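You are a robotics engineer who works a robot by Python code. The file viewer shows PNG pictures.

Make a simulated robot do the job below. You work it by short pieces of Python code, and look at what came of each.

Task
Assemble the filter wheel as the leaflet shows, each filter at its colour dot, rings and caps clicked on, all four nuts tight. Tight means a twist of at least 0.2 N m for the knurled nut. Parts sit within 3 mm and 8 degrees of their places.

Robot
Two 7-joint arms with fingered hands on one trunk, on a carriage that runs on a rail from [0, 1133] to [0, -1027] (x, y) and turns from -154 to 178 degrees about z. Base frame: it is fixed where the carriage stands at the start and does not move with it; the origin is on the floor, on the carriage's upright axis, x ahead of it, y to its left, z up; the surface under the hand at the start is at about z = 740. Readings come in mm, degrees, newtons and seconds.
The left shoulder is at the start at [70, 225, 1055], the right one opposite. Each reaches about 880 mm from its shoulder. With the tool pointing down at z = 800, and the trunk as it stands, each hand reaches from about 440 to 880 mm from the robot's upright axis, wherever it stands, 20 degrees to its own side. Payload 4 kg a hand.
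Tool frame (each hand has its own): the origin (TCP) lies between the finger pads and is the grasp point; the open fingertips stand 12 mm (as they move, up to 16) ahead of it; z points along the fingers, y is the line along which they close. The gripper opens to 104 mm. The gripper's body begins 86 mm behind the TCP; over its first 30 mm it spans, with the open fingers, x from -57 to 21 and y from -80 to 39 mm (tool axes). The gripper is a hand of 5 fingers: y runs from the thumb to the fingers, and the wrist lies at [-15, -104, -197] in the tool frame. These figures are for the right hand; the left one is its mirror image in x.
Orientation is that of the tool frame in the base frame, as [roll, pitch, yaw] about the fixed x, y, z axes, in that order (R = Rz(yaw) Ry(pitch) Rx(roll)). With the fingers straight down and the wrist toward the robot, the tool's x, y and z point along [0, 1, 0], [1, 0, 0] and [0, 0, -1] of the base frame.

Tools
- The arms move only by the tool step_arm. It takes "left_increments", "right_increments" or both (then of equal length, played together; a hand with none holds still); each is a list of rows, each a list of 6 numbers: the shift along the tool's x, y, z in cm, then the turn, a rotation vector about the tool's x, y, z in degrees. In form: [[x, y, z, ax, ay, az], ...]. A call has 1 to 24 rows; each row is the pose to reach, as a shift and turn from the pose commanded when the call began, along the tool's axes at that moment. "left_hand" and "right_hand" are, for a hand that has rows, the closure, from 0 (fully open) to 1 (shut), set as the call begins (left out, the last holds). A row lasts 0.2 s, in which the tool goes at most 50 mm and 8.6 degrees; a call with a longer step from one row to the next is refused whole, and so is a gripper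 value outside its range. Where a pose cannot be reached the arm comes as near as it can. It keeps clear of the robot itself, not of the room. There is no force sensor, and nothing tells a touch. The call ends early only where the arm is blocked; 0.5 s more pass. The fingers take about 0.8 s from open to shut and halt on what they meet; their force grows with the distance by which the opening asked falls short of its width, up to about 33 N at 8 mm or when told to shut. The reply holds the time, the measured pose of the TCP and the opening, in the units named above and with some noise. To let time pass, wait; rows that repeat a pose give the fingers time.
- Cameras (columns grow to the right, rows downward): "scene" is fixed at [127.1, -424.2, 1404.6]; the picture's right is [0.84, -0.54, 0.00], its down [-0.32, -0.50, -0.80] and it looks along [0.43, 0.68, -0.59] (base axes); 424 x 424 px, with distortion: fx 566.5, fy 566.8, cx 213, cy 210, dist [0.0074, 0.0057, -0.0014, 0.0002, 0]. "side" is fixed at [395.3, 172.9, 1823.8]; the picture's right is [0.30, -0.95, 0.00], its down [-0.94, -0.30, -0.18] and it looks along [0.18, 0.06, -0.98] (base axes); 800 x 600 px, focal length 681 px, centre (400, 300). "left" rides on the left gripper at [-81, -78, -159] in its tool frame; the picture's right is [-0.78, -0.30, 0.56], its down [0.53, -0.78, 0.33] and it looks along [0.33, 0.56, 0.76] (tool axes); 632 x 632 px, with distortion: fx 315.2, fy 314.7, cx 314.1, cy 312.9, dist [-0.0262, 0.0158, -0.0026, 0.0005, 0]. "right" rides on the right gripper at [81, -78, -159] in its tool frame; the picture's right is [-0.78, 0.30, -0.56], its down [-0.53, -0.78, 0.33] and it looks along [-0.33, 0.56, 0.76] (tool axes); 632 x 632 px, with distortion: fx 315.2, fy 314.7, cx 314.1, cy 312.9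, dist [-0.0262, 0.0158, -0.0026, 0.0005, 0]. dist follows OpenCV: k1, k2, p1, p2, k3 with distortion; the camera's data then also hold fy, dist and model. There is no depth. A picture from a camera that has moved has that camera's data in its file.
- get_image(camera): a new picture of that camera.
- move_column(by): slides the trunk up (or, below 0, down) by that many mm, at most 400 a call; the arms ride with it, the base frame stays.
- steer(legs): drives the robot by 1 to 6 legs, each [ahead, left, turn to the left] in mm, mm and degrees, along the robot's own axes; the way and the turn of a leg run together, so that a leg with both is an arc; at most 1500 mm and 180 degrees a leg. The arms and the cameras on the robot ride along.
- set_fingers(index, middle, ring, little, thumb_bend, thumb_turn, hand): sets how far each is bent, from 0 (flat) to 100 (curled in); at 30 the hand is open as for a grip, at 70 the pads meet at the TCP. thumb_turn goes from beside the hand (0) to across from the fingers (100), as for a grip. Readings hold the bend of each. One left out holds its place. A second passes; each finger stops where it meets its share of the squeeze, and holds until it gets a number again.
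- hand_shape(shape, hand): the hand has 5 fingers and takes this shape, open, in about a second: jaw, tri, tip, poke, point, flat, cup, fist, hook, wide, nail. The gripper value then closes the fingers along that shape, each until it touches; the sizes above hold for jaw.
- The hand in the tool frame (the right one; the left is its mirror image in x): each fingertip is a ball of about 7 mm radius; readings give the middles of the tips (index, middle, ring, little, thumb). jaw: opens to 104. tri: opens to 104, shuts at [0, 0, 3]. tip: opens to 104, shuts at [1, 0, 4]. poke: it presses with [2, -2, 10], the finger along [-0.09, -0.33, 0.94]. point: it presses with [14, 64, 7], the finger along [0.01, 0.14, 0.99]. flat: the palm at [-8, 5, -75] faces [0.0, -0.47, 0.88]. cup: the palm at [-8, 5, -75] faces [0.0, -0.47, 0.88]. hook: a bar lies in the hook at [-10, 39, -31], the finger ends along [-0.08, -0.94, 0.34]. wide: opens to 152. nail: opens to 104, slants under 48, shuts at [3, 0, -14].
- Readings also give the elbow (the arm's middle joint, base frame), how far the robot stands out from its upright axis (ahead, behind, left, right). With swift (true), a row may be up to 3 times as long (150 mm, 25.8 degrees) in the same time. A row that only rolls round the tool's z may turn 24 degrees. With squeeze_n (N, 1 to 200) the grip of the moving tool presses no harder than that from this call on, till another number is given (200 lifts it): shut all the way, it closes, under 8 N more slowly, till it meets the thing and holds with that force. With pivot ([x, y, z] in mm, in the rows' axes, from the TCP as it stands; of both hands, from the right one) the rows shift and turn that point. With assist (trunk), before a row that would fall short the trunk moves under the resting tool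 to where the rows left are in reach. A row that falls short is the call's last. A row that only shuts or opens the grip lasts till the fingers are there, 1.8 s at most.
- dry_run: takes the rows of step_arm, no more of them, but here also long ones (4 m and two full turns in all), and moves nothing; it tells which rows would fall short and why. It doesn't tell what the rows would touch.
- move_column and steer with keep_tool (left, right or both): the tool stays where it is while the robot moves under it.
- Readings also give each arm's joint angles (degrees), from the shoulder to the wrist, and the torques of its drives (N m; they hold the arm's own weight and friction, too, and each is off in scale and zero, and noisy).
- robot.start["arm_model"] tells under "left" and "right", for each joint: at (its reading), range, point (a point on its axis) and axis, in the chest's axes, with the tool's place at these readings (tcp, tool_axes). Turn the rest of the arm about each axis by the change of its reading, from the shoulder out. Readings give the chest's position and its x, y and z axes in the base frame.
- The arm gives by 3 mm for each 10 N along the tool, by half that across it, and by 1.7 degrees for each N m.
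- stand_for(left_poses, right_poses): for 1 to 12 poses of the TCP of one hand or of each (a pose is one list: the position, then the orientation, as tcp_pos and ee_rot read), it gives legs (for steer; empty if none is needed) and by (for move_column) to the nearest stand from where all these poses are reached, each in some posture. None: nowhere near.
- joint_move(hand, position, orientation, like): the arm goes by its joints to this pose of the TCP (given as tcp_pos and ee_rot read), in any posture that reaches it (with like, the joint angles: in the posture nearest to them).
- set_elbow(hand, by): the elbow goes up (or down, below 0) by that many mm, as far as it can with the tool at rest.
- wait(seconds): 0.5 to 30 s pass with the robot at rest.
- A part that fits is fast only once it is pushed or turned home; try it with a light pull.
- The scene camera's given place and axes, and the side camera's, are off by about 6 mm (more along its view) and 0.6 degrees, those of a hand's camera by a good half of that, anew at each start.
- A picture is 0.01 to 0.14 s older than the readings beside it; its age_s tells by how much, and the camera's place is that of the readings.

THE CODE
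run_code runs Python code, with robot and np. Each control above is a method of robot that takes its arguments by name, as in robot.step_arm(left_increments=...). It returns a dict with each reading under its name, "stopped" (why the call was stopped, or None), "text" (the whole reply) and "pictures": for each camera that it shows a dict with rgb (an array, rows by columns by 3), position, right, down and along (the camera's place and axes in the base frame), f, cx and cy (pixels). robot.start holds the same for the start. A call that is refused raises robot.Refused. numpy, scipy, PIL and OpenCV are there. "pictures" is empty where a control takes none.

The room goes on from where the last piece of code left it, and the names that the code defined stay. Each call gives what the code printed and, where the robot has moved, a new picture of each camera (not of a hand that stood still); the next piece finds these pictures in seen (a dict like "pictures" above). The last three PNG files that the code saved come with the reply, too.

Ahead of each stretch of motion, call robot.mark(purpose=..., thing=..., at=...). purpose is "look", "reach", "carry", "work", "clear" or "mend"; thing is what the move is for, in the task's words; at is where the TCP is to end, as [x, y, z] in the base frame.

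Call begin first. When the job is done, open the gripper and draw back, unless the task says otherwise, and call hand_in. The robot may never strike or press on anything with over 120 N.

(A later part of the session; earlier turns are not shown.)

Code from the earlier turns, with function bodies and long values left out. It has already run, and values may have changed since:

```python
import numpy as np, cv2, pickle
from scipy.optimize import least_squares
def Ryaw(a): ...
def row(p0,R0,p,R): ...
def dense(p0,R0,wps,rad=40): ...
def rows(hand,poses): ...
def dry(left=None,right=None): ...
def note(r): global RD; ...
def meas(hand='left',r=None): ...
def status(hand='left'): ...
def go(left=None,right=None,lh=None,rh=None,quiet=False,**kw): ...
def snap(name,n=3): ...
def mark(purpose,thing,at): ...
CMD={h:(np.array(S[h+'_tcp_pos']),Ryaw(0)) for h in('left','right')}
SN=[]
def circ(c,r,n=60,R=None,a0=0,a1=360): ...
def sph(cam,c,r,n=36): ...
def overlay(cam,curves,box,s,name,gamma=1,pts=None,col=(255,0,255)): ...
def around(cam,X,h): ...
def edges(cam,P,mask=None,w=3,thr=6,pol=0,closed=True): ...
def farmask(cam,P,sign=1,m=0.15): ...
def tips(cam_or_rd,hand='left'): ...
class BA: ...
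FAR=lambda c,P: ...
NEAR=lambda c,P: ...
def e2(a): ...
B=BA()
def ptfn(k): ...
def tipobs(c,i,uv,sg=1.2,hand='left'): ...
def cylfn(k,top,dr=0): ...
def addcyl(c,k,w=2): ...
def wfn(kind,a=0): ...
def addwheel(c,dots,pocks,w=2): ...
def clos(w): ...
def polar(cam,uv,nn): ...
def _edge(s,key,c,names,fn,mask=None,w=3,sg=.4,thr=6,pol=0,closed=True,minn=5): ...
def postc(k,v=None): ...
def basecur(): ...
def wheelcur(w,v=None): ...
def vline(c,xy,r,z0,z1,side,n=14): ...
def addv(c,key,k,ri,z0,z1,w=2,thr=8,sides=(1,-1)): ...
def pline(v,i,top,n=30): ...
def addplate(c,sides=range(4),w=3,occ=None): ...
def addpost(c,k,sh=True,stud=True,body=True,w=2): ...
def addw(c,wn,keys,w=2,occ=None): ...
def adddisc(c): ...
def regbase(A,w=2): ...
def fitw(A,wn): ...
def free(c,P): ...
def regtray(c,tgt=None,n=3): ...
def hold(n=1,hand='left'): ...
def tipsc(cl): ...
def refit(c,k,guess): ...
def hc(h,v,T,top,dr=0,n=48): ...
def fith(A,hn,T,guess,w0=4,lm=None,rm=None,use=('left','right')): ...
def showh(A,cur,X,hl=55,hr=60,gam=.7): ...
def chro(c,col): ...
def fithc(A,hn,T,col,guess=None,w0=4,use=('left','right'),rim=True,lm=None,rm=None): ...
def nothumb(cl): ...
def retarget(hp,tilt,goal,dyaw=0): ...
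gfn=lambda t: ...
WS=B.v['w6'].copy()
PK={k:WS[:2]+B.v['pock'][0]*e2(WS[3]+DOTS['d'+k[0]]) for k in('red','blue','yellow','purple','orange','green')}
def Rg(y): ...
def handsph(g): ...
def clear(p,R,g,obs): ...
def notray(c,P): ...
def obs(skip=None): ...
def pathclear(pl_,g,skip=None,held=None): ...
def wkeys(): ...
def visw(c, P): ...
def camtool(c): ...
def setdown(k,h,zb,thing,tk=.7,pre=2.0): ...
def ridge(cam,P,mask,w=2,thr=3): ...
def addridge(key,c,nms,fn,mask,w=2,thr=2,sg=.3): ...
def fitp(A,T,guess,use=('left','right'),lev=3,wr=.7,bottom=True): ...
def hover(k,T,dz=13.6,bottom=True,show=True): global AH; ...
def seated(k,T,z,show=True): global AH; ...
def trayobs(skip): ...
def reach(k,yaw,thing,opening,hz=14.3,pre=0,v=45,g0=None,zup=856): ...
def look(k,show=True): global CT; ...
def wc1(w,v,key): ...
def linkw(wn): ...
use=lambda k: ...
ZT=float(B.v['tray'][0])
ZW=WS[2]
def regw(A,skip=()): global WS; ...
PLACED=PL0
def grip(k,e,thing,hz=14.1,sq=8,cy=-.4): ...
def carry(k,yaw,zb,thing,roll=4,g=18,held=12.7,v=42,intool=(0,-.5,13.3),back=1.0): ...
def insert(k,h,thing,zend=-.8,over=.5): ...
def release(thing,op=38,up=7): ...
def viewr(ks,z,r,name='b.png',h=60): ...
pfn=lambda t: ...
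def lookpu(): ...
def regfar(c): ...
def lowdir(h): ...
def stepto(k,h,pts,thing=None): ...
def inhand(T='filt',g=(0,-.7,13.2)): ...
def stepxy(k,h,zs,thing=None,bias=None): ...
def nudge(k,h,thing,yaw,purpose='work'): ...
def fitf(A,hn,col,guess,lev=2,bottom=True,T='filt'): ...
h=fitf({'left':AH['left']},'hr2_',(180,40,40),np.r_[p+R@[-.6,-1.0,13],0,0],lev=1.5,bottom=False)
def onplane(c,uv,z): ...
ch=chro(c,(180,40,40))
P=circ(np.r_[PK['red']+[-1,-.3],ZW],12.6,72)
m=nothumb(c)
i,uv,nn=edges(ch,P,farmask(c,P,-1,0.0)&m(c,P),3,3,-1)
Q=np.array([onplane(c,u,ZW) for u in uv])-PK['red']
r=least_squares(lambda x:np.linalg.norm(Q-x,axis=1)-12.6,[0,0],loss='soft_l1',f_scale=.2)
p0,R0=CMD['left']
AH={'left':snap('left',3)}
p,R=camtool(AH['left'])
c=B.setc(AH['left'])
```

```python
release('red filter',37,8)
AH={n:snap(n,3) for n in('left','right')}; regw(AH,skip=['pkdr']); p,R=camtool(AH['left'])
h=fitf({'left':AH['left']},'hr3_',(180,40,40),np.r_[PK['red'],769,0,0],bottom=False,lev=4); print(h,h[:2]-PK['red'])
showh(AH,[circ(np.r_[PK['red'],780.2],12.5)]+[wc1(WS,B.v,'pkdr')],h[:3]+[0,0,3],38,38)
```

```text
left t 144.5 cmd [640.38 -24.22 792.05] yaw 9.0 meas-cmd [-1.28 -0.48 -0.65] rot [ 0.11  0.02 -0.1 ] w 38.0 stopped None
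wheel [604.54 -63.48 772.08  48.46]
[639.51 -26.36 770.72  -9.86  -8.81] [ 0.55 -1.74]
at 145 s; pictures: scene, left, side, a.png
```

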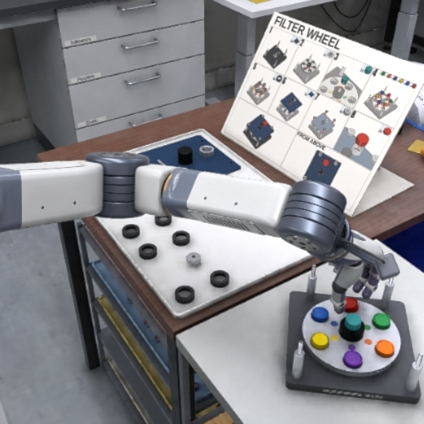

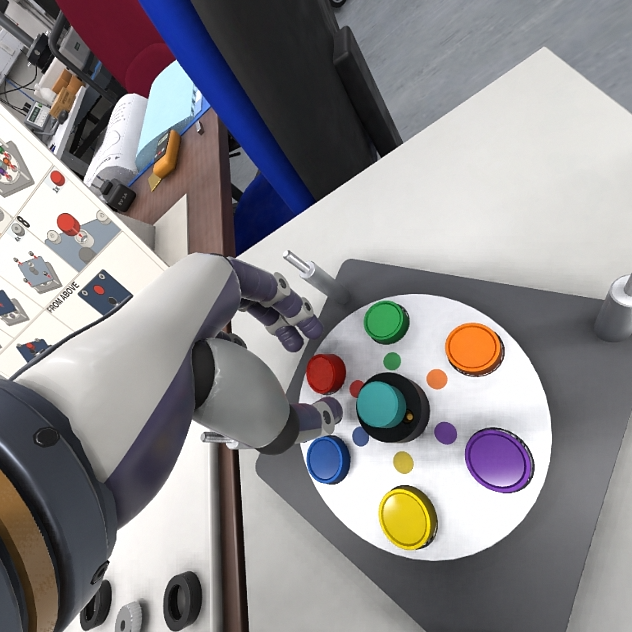

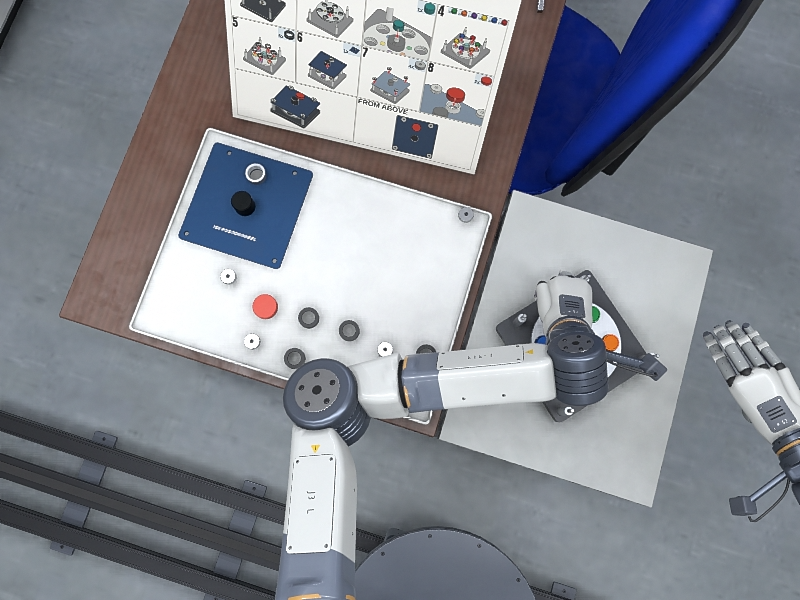

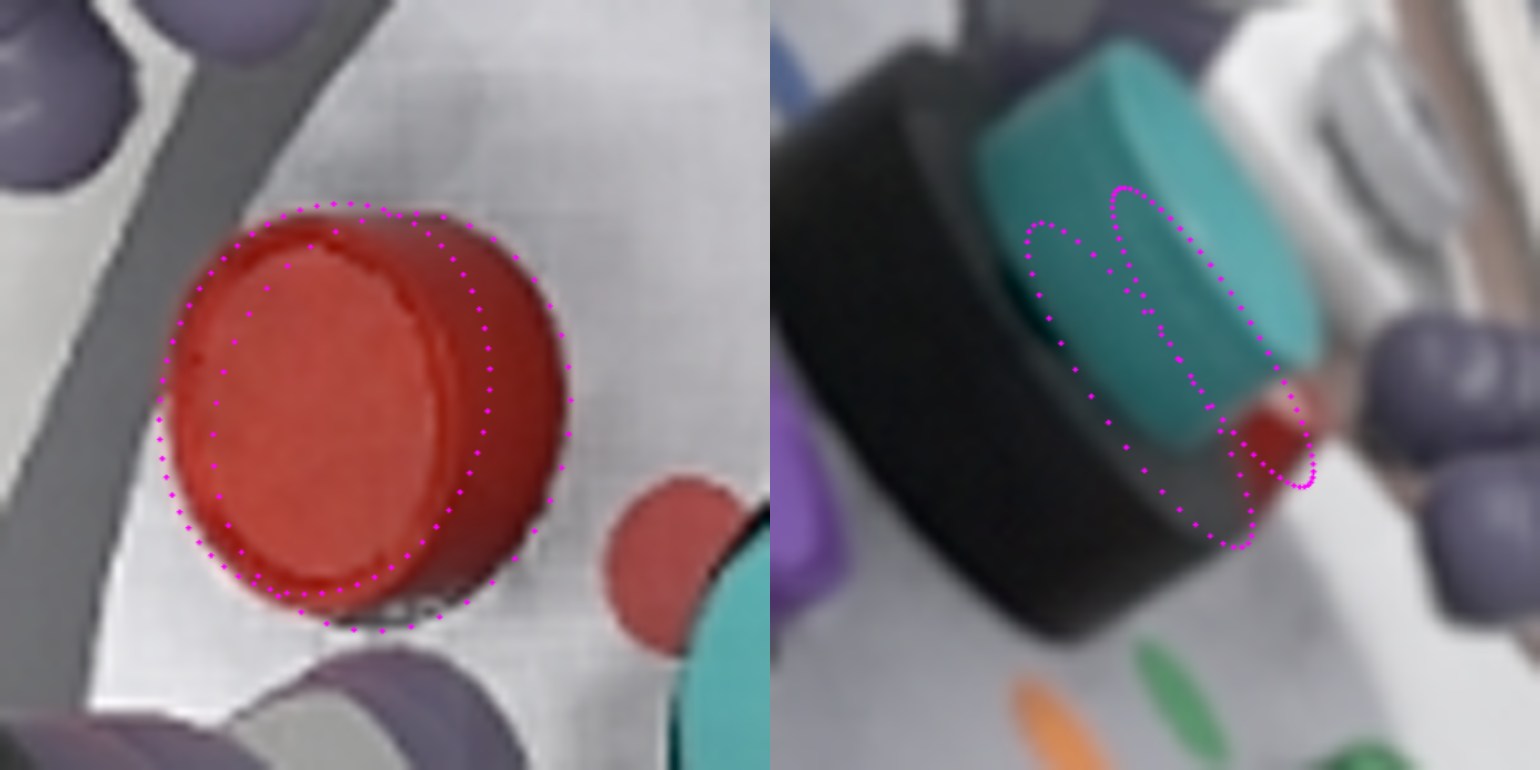

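```python
print(lowdir(h))
nudge('red',h,'red filter',9)
AH={n:snap(n,3) for n in('left','right')}; regw(AH,skip=['pkdr']); p,R=camtool(AH['left']); print(p,p[2]-ZW)
showh(AH,[circ(np.r_[PK['red'],780.2],12.5)]+[wc1(WS,B.v,'pkdr')],np.r_[PK['red'],775],38,38)
```

```text
[-0.67  0.75]
left t 148.3 cmd [639.4  -23.3  789.58] yaw 9.0 meas-cmd [-0.2  -1.9   4.62] rot [-0.12 -0.53  0.  ] w 0.1 stopped None
wheel [604.54 -63.4  772.11  48.8 ]
[638.89 -24.08 793.92] 21.847145366201744
at 148 s; pictures: scene, left, side, a.png
```

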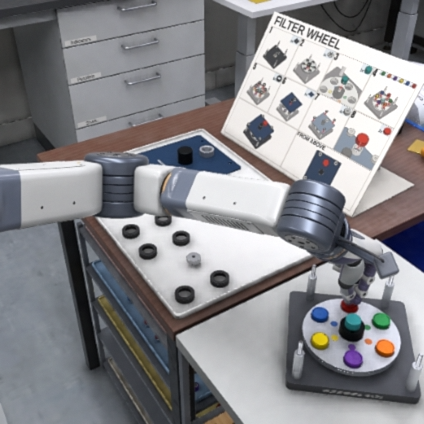

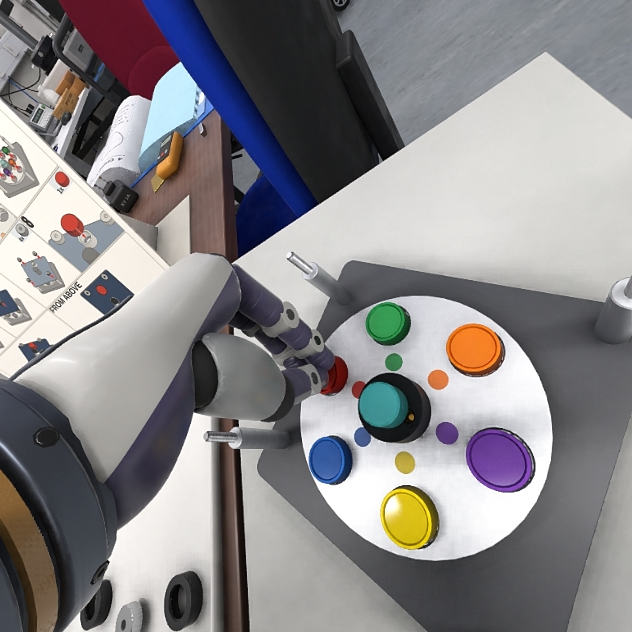

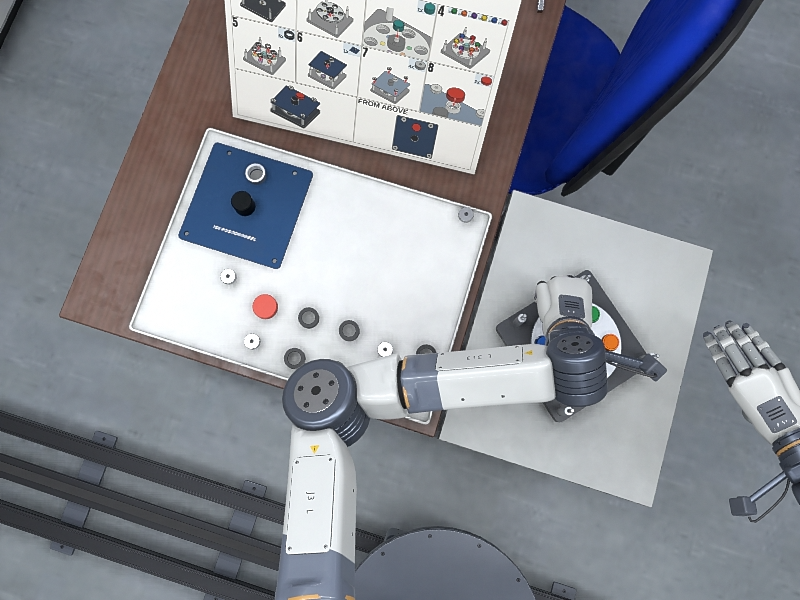

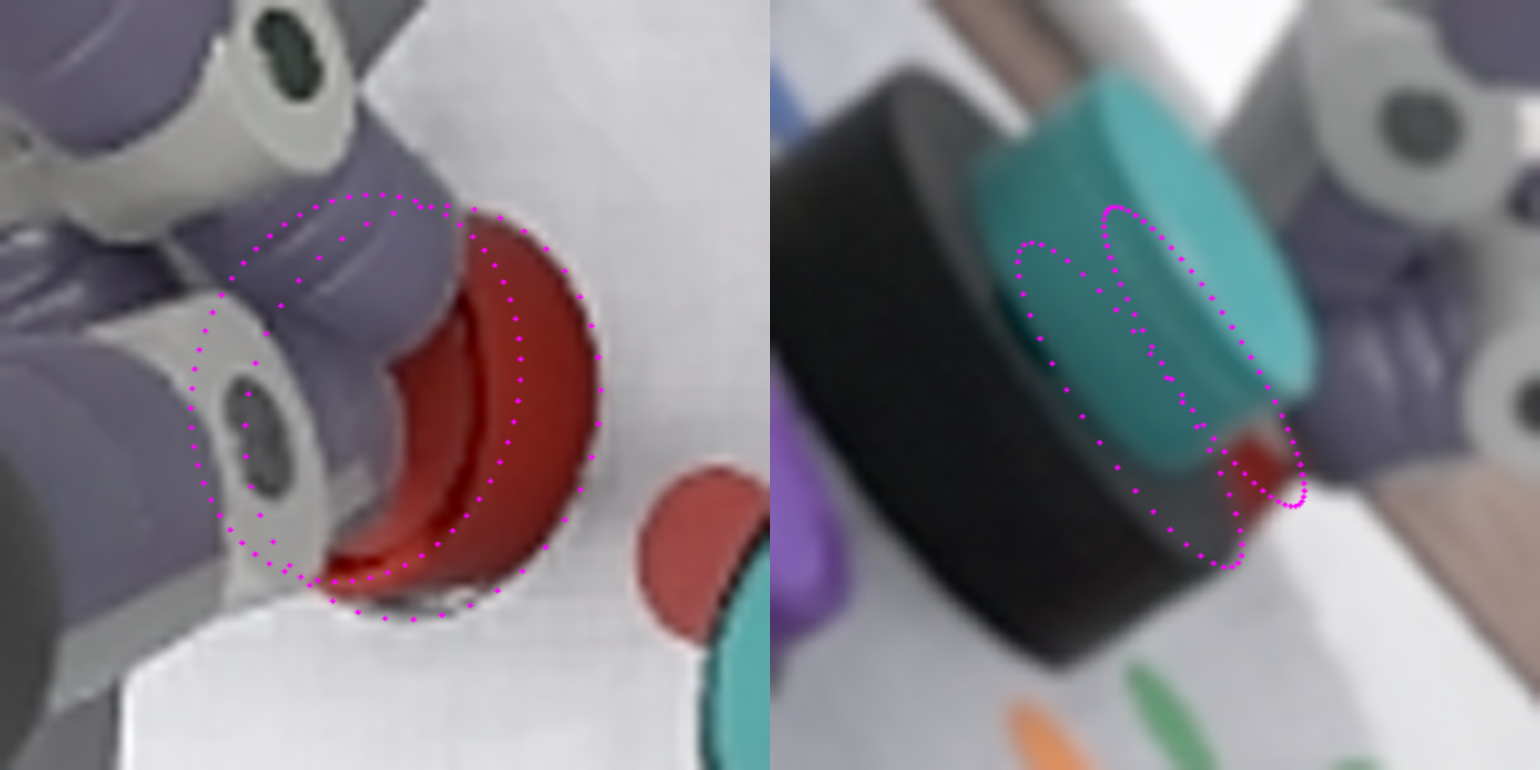

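```python
p0,R0=CMD['left']; u=np.r_[lowdir(h),0]; mark('work','red filter',p0+1.5*u)
go([(p0+1.2*u+[0,0,1.5],R0),(p0+2.6*u+[0,0,1.5],R0),(p0+2.6*u+[0,0,.5],R0),(p0+1.2*u+[0,0,-.5],R0)])
AH={n:snap(n,3) for n in('left','right')}; regw(AH,skip=['pkdr']); p,R=camtool(AH['left']); print(p,p[2]-ZW)
showh(AH,[circ(np.r_[PK['red'],780.2],12.5)]+[wc1(WS,B.v,'pkdr')],np.r_[PK['red'],775],38,38)
```

```text
left t 149.4 cmd [638.6  -22.41 789.08] yaw 9.0 meas-cmd [-1.2  -0.89  4.42] rot [-0.12 -0.53  0.1 ] w 0.1 stopped None
wheel [604.52 -63.38 772.11  48.56]
[638.33 -22.51 793.31] 21.231757487031132
at 149 s; pictures: scene, side, a.png
```

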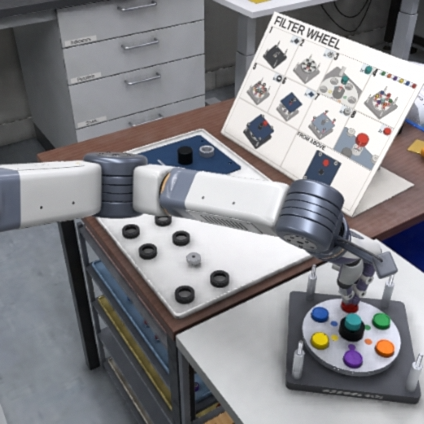

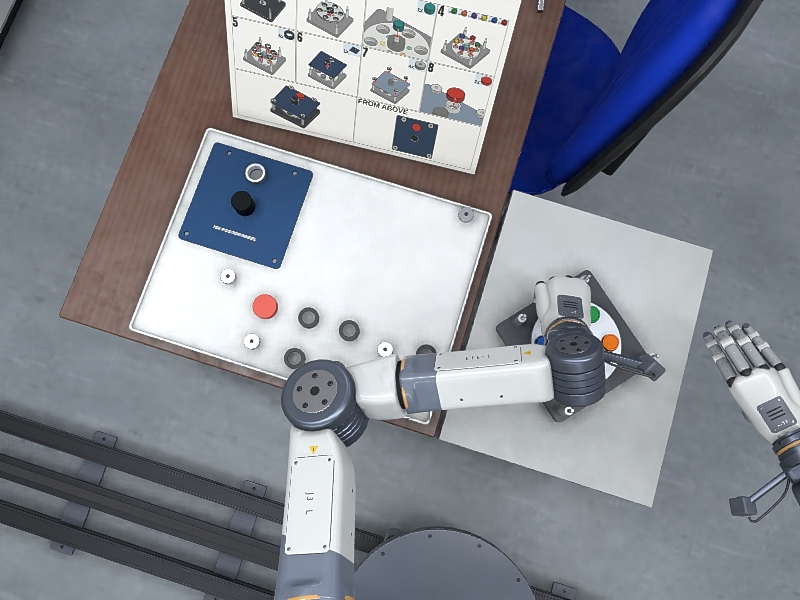

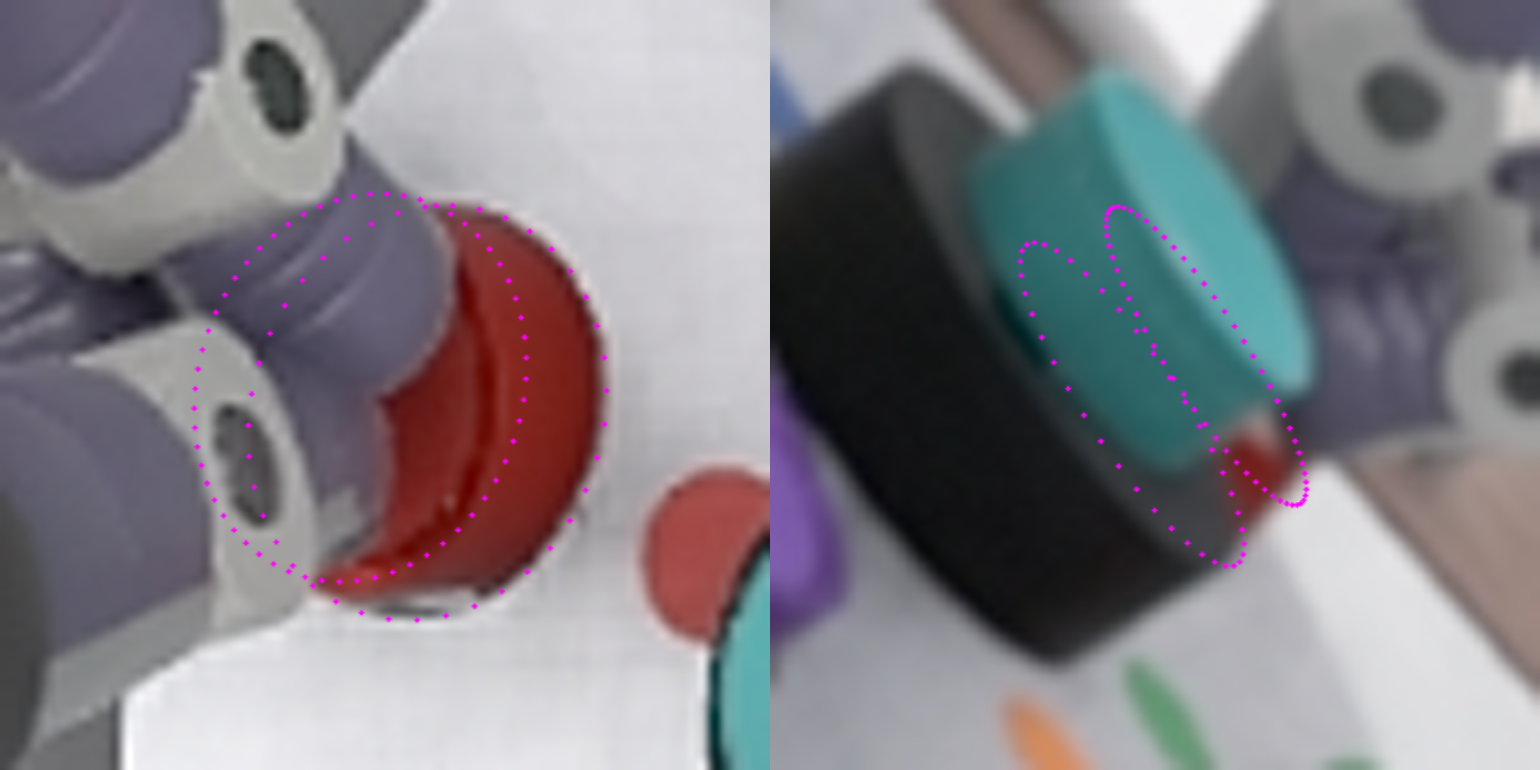

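```python
print([(c.id,c.name,c.rd['time_s']) for c in SN[-9:]])
cl,cr=[c for c in SN if abs(c.rd['time_s']-144.5)<.05 and c.name=='left'][-1],[c for c in SN if abs(c.rd['time_s']-144.5)<.05 and c.name=='right'][-1]
A0={'left':cl,'right':cr}
h=fitf({'left':cl},'hr4_',(180,40,40),np.r_[PK['red']+[1,-1],771.5,-9,-9],bottom=False,lev=5); print(h,B.sd['hr4_'],h[:2]-PK['red'])
showh(A0,[hc(h,B.v,'filt',t,-.3) for t in(0,1)],h[:3]+[0,0,3],30,30,.6)
c=B.setc(AH['left']); overlay(c,[],around(c,np.r_[PK['red'],776],32),12,'b.png',.6);
```

```text
[(133, 'left', 142.7), (134, 'right', 142.7), (135, 'left', 143.4), (136, 'left', 144.5), (137, 'right', 144.5), (138, 'left', 148.3), (139, 'right', 148.3), (140, 'left', 149.4), (141, 'right', 149.4)]
[639.16 -27.32 772.09 -11.08  -9.61] [0.38 0.56 0.83 0.74 0.96] [ 0.29 -2.85]
at 149 s; pictures: a.png, b.png
```

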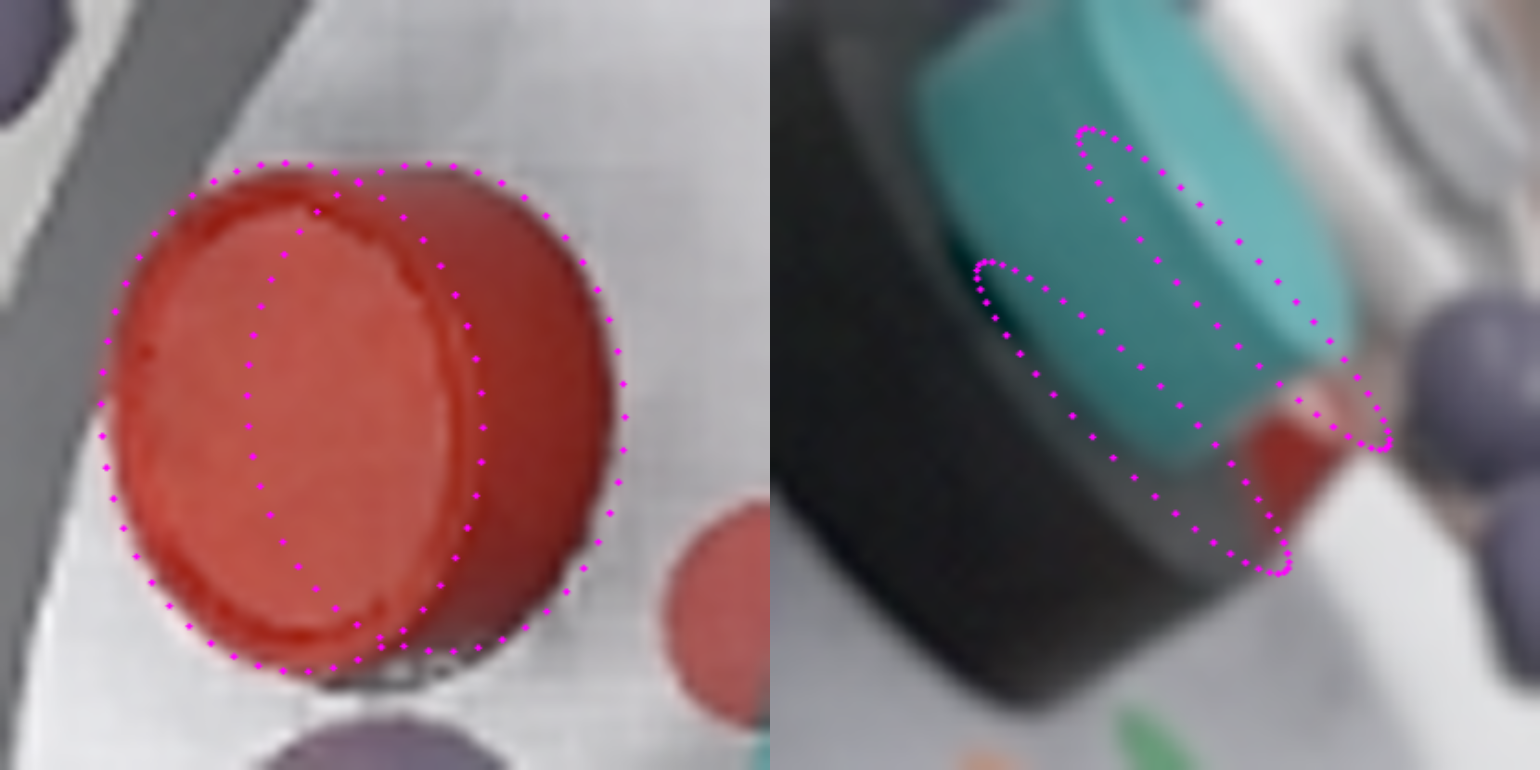

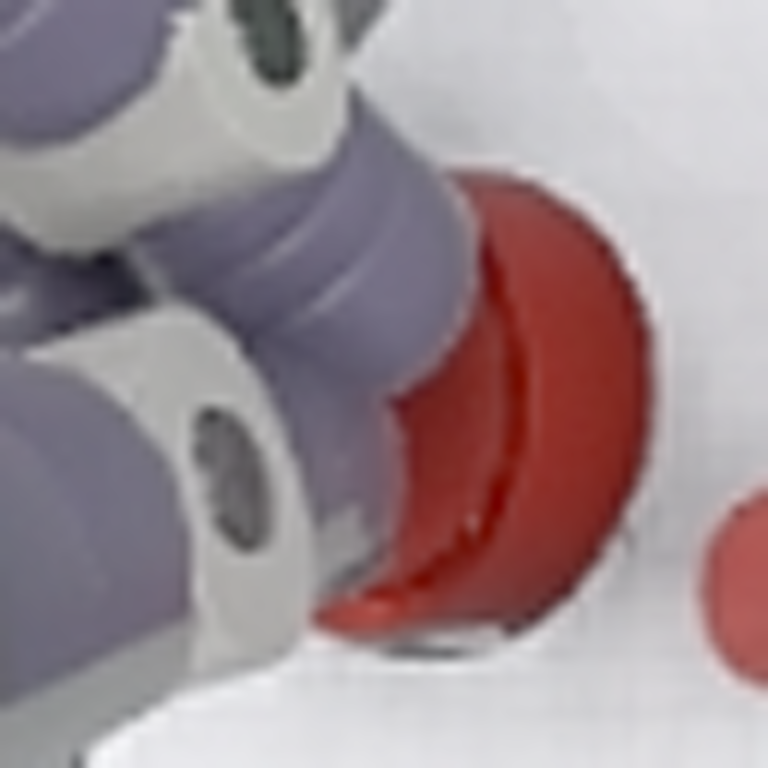

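```python
def botoff(c,k,col,z=None,r=12.6,g=(0,0)):
    z=z or ZW; c=B.setc(c); ch=chro(c,col); P=circ(np.r_[PK[k]+g,z],r,72); m=nothumb(c)
    i,uv,nn=edges(ch,P,farmask(c,P,-1,0.0)&m(c,P),3,3,-1)
    Q=np.array([onplane(c,u,z) for u in uv])-PK[k]
    print(' | '.join('%.0f %.1f'%(np.degrees(np.arctan2(q[1],q[0])),np.linalg.norm(q)) for q in Q[np.argsort(np.arctan2(Q[:,1],Q[:,0]))][::2]))
    return least_squares(lambda x:np.linalg.norm(Q-x,axis=1)-r,[0,0],loss='soft_l1',f_scale=.2).x
for i in(135,136,138,140): print(i,botoff(SN[i],'red',(180,40,40)))
c=B.setc(SN[140]); 
for n,P in(('top780.2',780.2),('top782',782.),('783.5',783.5)):
    print(n,[ (onplane(c,np.array(around(c,np.r_[PK['red'],776],32)[:2]).astype(int)+np.array(u)/12-.5,P)-PK['red']).round(1) for u in [(520,400),(490,520),(420,585),(490,270)]])
print(B.v['groove'],tipsc(c)[[0,1,4]]-np.r_[PK['red'],ZW])
```

```text
-150 13.1 | -140 13.2 | -130 13.2 | -120 13.3 | -110 13.3 | -100 13.3 | -91 13.4 | -80 13.3 | -70 13.1 | -60 12.9 | -50 12.6
135 [-0.33 -0.65]
-170 12.4 | -160 13.0 | -150 13.2 | -140 13.2 | -130 13.3 | -120 13.3 | -110 13.5 | -100 13.6 | -91 13.5 | -81 13.6 | -71 13.6 | -61 13.7 | -50 13.7 | 155 12.3 | 165 11.6 | 174 11.0
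136 [ 0.24 -1.08]
-175 12.6 | -165 13.3 | -154 13.4 | -145 13.5 | -135 13.4 | -125 13.4 | -115 13.5 | -105 13.4 | -95 13.5 | -85 13.3 | -75 13.4 | -65 13.4 | -55 13.3 | -45 13.3 | 160 12.0 | 170 11.7 | 180 12.2
138 [-0.09 -0.91]
-175 12.5 | -165 13.1 | -155 13.3 | -145 13.3 | -135 13.2 | -125 13.3 | -115 13.4 | -105 13.3 | -95 13.4 | -86 13.5 | -76 13.5 | -66 13.5 | -55 13.5 | -45 13.4 | 155 12.2 | 165 11.7 | 174 11.8
140 [ 0.07 -0.95]
top780.2 [array([-4.2, -9.1]), array([-9.7, -5.9]), array([-11.7,  -1.1]), array([ 3.2, -9.1])]
top782 [array([ -4.9, -10. ]), array([-10.4,  -6.9]), array([-12.3,  -2.1]), array([  2.5, -10. ])]
783.5 [array([ -5.5, -10.8]), array([-10.9,  -7.6]), array([-12.8,  -2.9]), array([  1.8, -10.7])]
[10.76 11.37] [[ 2.22 -6.24 17.6 ]
 [-0.05 11.02 18.2 ]
 [-5.38  1.97 18.18]]
at 149 s; pictures: none, as the robot has not moved
```

```python
p0,R0=CMD['left']; off=np.array([-.5,0,-1.0])
tg=np.r_[PK['red']+(R0@[0,-1.5,0])[:2],ZW+15.5]-off
mark('mend','red filter',tg)
go([(p0+[0,0,6],R0),(np.r_[tg[:2],p0[2]+7],R0),(np.r_[tg[:2],p0[2]+6],R0),(np.r_[tg[:2],p0[2]+3],R0),(tg,R0)],lh=clos(33))
AH={n:snap(n,3) for n in('left','right')}; regw(AH,skip=['pkdr']); p,R=camtool(AH['left']); print(p,p[2]-ZW,p-CMD['left'][0])
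h=fitf({'left':AH['left']},'hr5_',(180,40,40),np.r_[PK['red']+[.5,-.5],770.5,-5,-6],bottom=False,lev=4); print(h,h[:2]-PK['red'])
T=tipsc(AH['left'])[[0,1,4]]; print(T-np.r_[PK['red'],ZW],np.linalg.norm(T[:,:2]-PK['red'],axis=1))
showh(AH,[circ(np.r_[PK['red'],780.2],12.5)]+[wc1(WS,B.v,'pkdr')],np.r_[PK['red'],775],38,38)
```

```text
left t 150.8 cmd [637.9  -24.7  788.58] yaw 9.0 meas-cmd [-0.7  -0.8  -1.38] rot [ 0.13 -0.18 -0.  ] w 34.1 stopped None
wheel [604.44 -63.47 772.08  48.25]
[637.2  -25.09 787.94] 15.868436066627169 [-0.69 -0.39 -0.63]
[639.23 -26.41 771.49   1.68  -4.79] [ 0.22 -1.66]
[[ 22.99  -5.94  12.25]
 [ 20.67  11.91  12.02]
 [-26.91  -4.12  11.8 ]] [23.74 23.85 27.22]
at 151 s; pictures: scene, left, side, a.png
```

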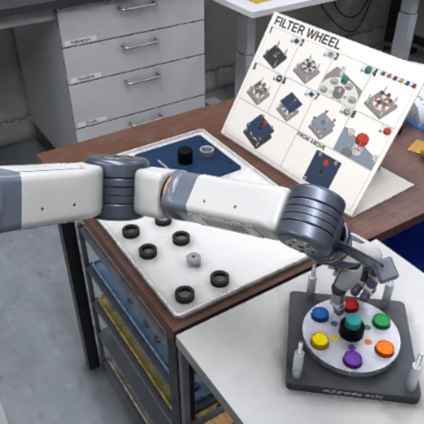

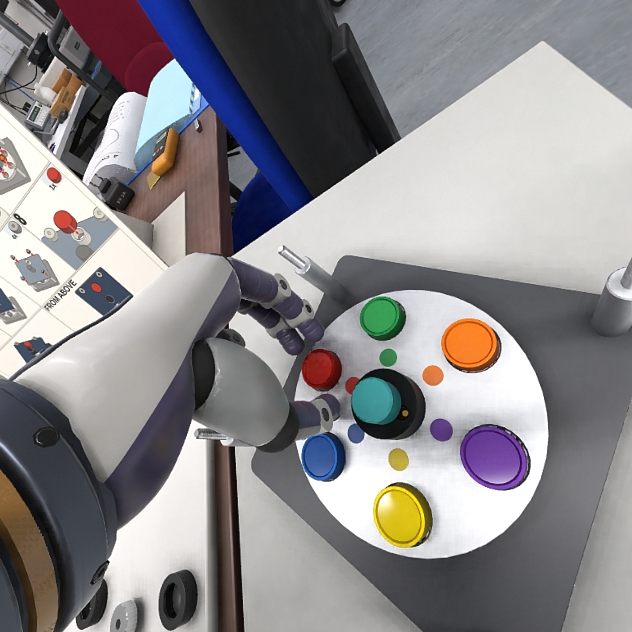

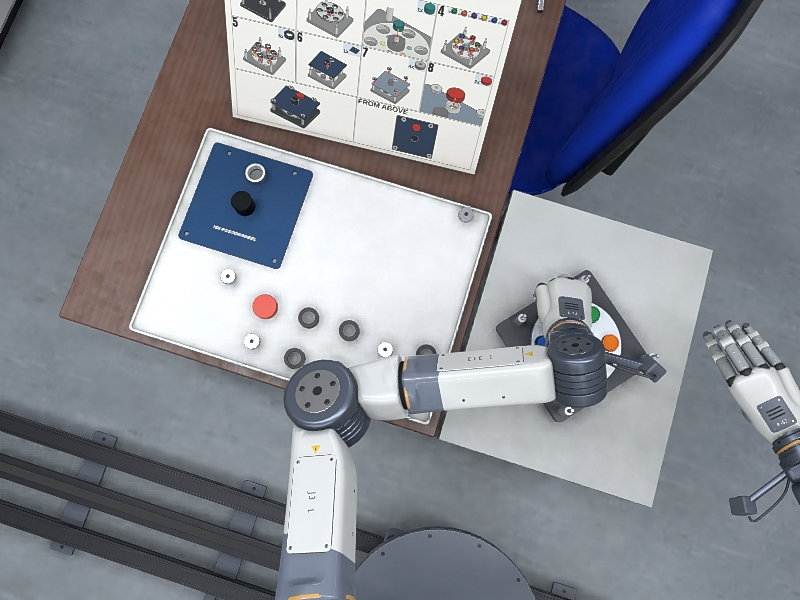

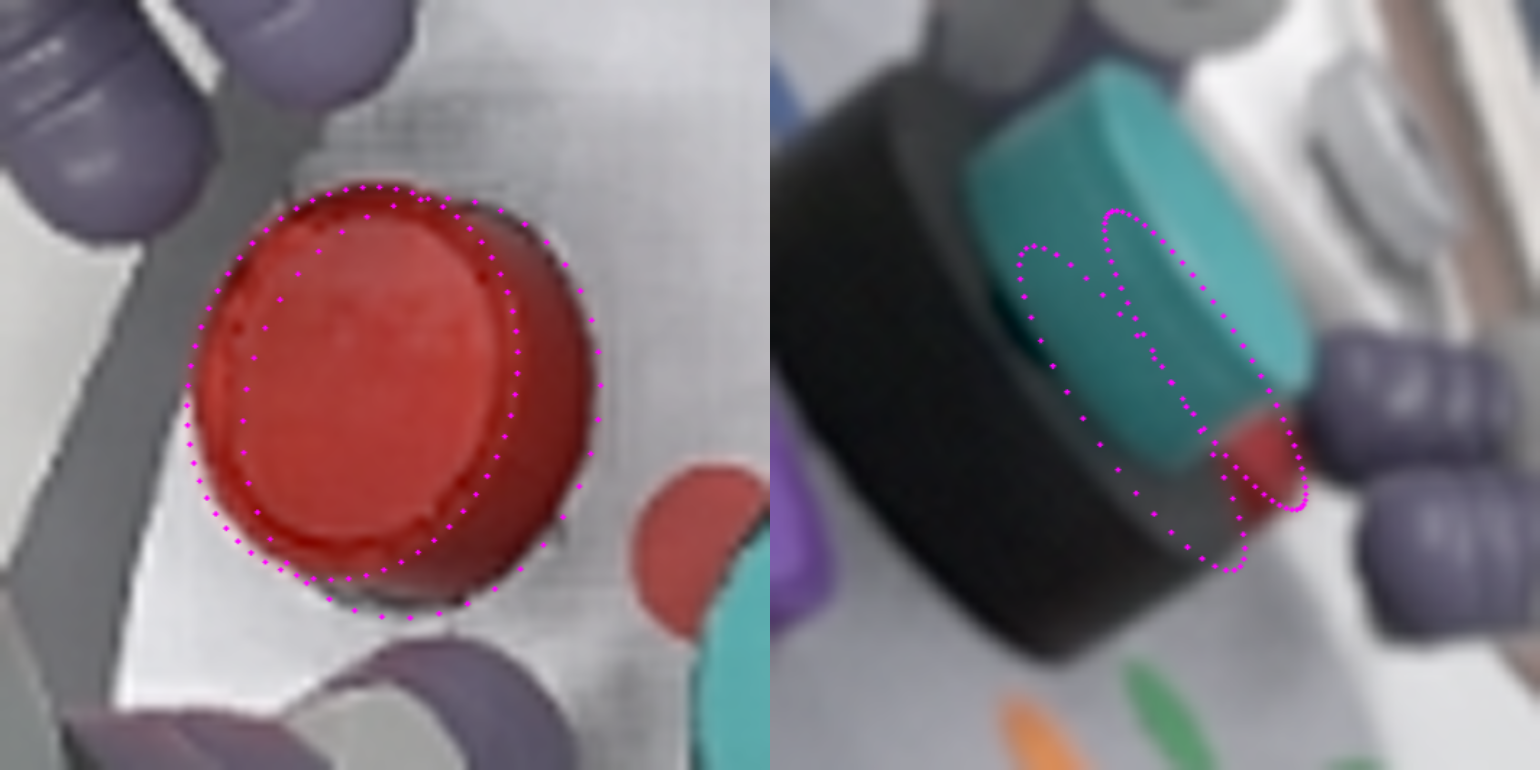

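```python
PLACED['red']=(12.7,780.2)
ys=list(range(-90,91,10)); print('     ',' '.join('%5d'%y for y in ys))
for k in ['R1','R2','R3','R4','R5','R6']:
    print('%6s'%k,' '.join('%5.1f'%clear(np.r_[B.v[k],ZT+13],Ryaw(y),30,trayobs(k))[0] for y in ys))
sv=dict(PLACED)
for r_,z_ in((12.7,780.3),(16.6,782.8)):
    for k in PLACED: PLACED[k]=(r_,z_)
    for k in PK: print('%6s'%k,' '.join('%5.1f'%clear(np.r_[PK[k],ZW+12],Ryaw(y),28.5,obs(k))[0] for y in ys))
    print()
PLACED.update(sv)
```

```text
-90   -80   -70   -60   -50   -40   -30   -20   -10     0    10    20    30    40    50    60    70    80    90
    R1   9.1   9.4  11.0  13.0  16.5  21.1  17.0  12.7   9.9   8.9   9.9  12.7  17.0  22.2  18.1  14.1  11.6  10.0   9.0
    R2   9.0  10.0  12.8  17.1  22.3  22.3  17.1  12.8  10.0   9.1  10.1  12.9  17.1  21.1  16.5  12.9  10.2   9.2  10.5
    R3  12.7  10.9  11.0   9.8   5.5   1.9  -0.9  -2.8  -3.7  -3.9  -3.6  -2.7  -0.9   1.8   5.5   9.7  12.7   9.9   8.9
    R4   8.9   9.9  12.8   9.6   5.3   1.7  -1.1  -2.9  -3.8  -4.0  -3.7  -2.8  -1.0   1.7   5.3   9.6  10.9  10.9  12.7
    R5  -0.5  -1.5  -1.7  -1.1   0.3   2.6   5.8   9.5  10.0   9.0  10.0  12.8  11.0   6.8   3.2   0.3  -1.7  -2.8  -3.1
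    R6  -0.4  -1.4  -1.6  -1.0   0.4   1.6  -1.1  -2.9  -3.7  -4.0  -3.8  -3.0  -1.2   1.6   3.2   0.3  -1.6  -2.7  -3.1
   red   0.7   3.0  -1.0  -2.2   2.1   4.4   2.0   1.2   0.6   1.9   5.0  -0.1  -4.8  -7.2  -8.2  -6.7  -3.1   2.1   3.8
  blue  -5.8  -5.7  -4.6  -6.1  -5.5  -3.8   0.5   3.0   4.3   2.6   2.5   3.5   3.0  -2.2  -7.2  -5.5  -6.2  -6.6  -4.4
yellow   2.3   3.0   4.3   2.6  -0.1  -4.0  -5.5  -5.7  -4.1  -5.7  -5.4  -5.8  -1.6   3.0   4.3   2.6   2.5   4.4   3.8
purple   3.8   1.2   0.6   1.9   5.0   3.5   2.3   3.0   4.3   2.6   0.0  -3.8  -5.4  -5.6  -4.0  -5.7  -5.1  -2.8   1.5
orange  -3.9  -6.7  -7.2  -5.8  -2.0   3.1   3.8   1.2   0.6   1.9   5.0   3.5   2.3   3.0   4.3   2.6  -2.4  -6.6  -5.5
 green   3.8   1.2   0.6   1.9   5.0   0.1  -4.6  -7.1  -7.7  -6.2  -2.4  -5.9  -5.4  -4.9  -6.3  -1.4   5.0   3.5   2.3

   red  -2.1  -1.6  -1.0  -2.2  -1.9  -0.1  -0.8  -3.4  -4.0  -2.7   0.5  -0.1  -4.8  -7.2  -8.2  -6.7  -3.1   2.1  -0.8
  blue  -5.8  -5.7  -4.6  -6.1  -5.5  -3.8  -2.1  -1.6  -0.3  -2.0  -1.9  -0.1  -0.8  -3.4  -7.2  -5.5  -6.2  -6.6  -4.4
yellow  -2.1  -1.6  -0.3  -2.0  -1.9  -4.0  -5.5  -5.7  -4.1  -5.7  -5.4  -5.8  -2.1  -1.6  -0.3  -2.0  -1.9  -0.1  -0.8
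purple  -0.8  -3.4  -4.0  -2.7   0.5  -0.9  -2.1  -1.6  -0.3  -2.0  -1.9  -3.8  -5.4  -5.6  -4.0  -5.7  -5.1  -2.8  -2.1
orange  -3.9  -6.7  -7.2  -5.8  -2.0   3.1  -0.8  -3.4  -4.0  -2.7   0.5  -0.9  -2.1  -1.6  -0.3  -2.0  -2.4  -6.6  -5.5
 green  -0.8  -3.4  -4.0  -2.7   0.5   0.1  -4.6  -7.1  -7.7  -6.2  -2.4  -5.9  -5.4  -4.9  -6.3  -2.7   0.5  -0.9  -2.1
at 151 s; pictures: none, as the robot has not moved
```

```python
TOFF=np.array([-1.3,0,-.6])
e=reach('R2',-45,'black ring',44,hz=13.6)
viewr(['red','blue'],780.2,12.5)
```

```text
tray clearance (np.float64(25.3), 'R1')
13 
left t 153.7 cmd [520.33 281.98 758.73] yaw -45.0 meas-cmd [-1.43  0.72 -0.63] rot [ 0.21 -0.07  0.2 ] w 42.8 stopped None
true-cmd [-1.68  0.77 -1.51] part in tool [-0.32  0.82 12.69] [[-8.9, 28.4, 4.9], [8.6, 29.5, 3.7]] [0.3, -30.2, 2.5]
wheel [604.48 -62.92 772.06  48.15]
at 154 s; pictures: scene, left, side, a.png, b.png
```

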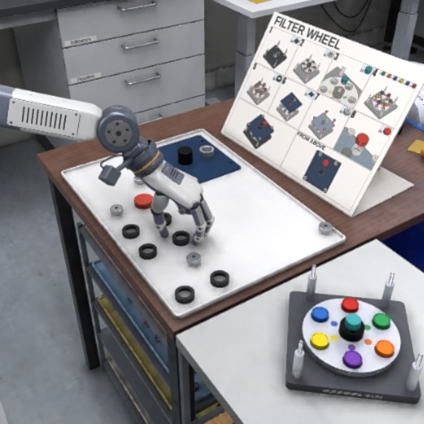

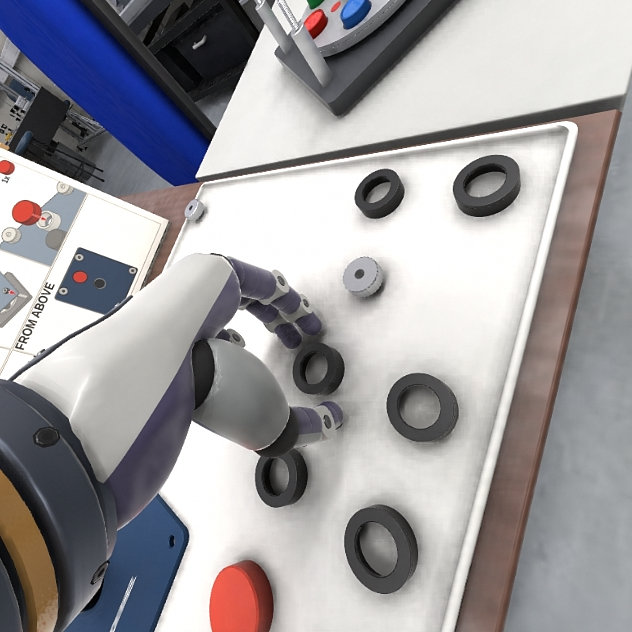

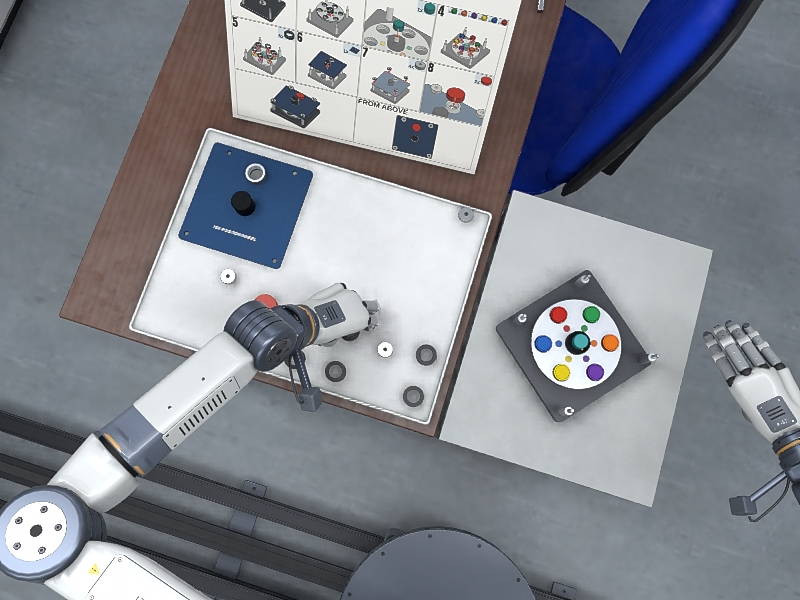

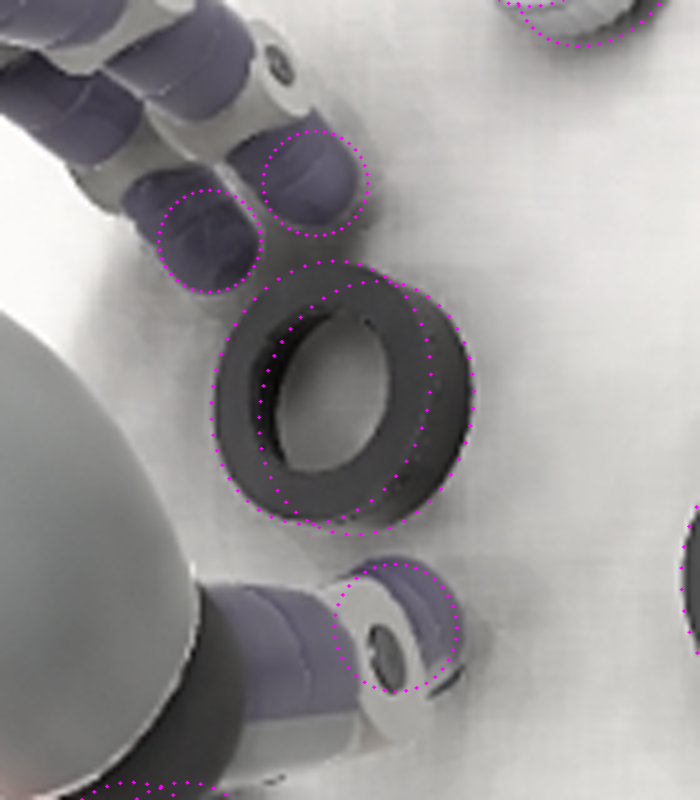

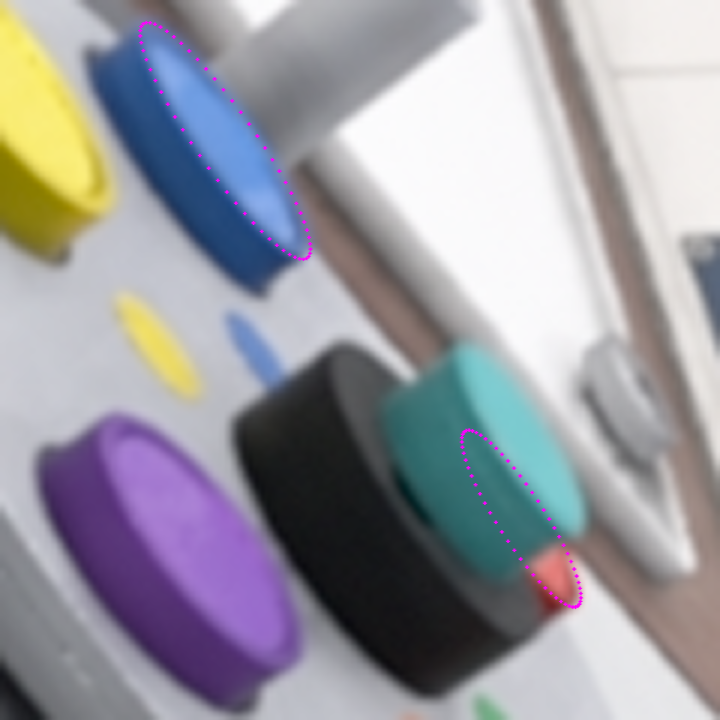

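```python
c=CT; B.par('rin',[11.,8.2],[1.5,2])
for it in range(3):
    for k in ['R2','R3','R4','R5','R6']:
        B.edge(k+'in',c,[k,'tray','ring','rin'],lambda v,k=k:circ(np.r_[v[k],v['tray']+v['ring'][1]],v['rin'][0],40),mask=lambda c,P:NEAR(c,P)&free(c,P),w=2.5,thr=10,pol=-1)
    B.solve(3,free=['rin'],keys=lambda k:k[0]==c.id)
print(B.v['rin'],B.sd['rin'])
grip('R2',e,'black ring',hz=12.8,sq=8,cy=-1.2)
```

```text
[10.35  8.2 ] [0.03 2.  ]
corr [ 1.2  -1.65  0.11]
left t 155.4 cmd [521.53 280.32 758.84] yaw -45.0 meas-cmd [-1.43 -1.12 -2.04] rot [ 0.21 -0.07  0.2 ] w 26.6 stopped None
[[-9.1, 20.0, 3.8], [9.1, 19.3, 3.6]] [-0.1, -22.3, 4.2]
height over tray 12.82 old place in tool [ 0.79 -1.89 12.82]
at 155 s; pictures: scene, left, side, a.png
```

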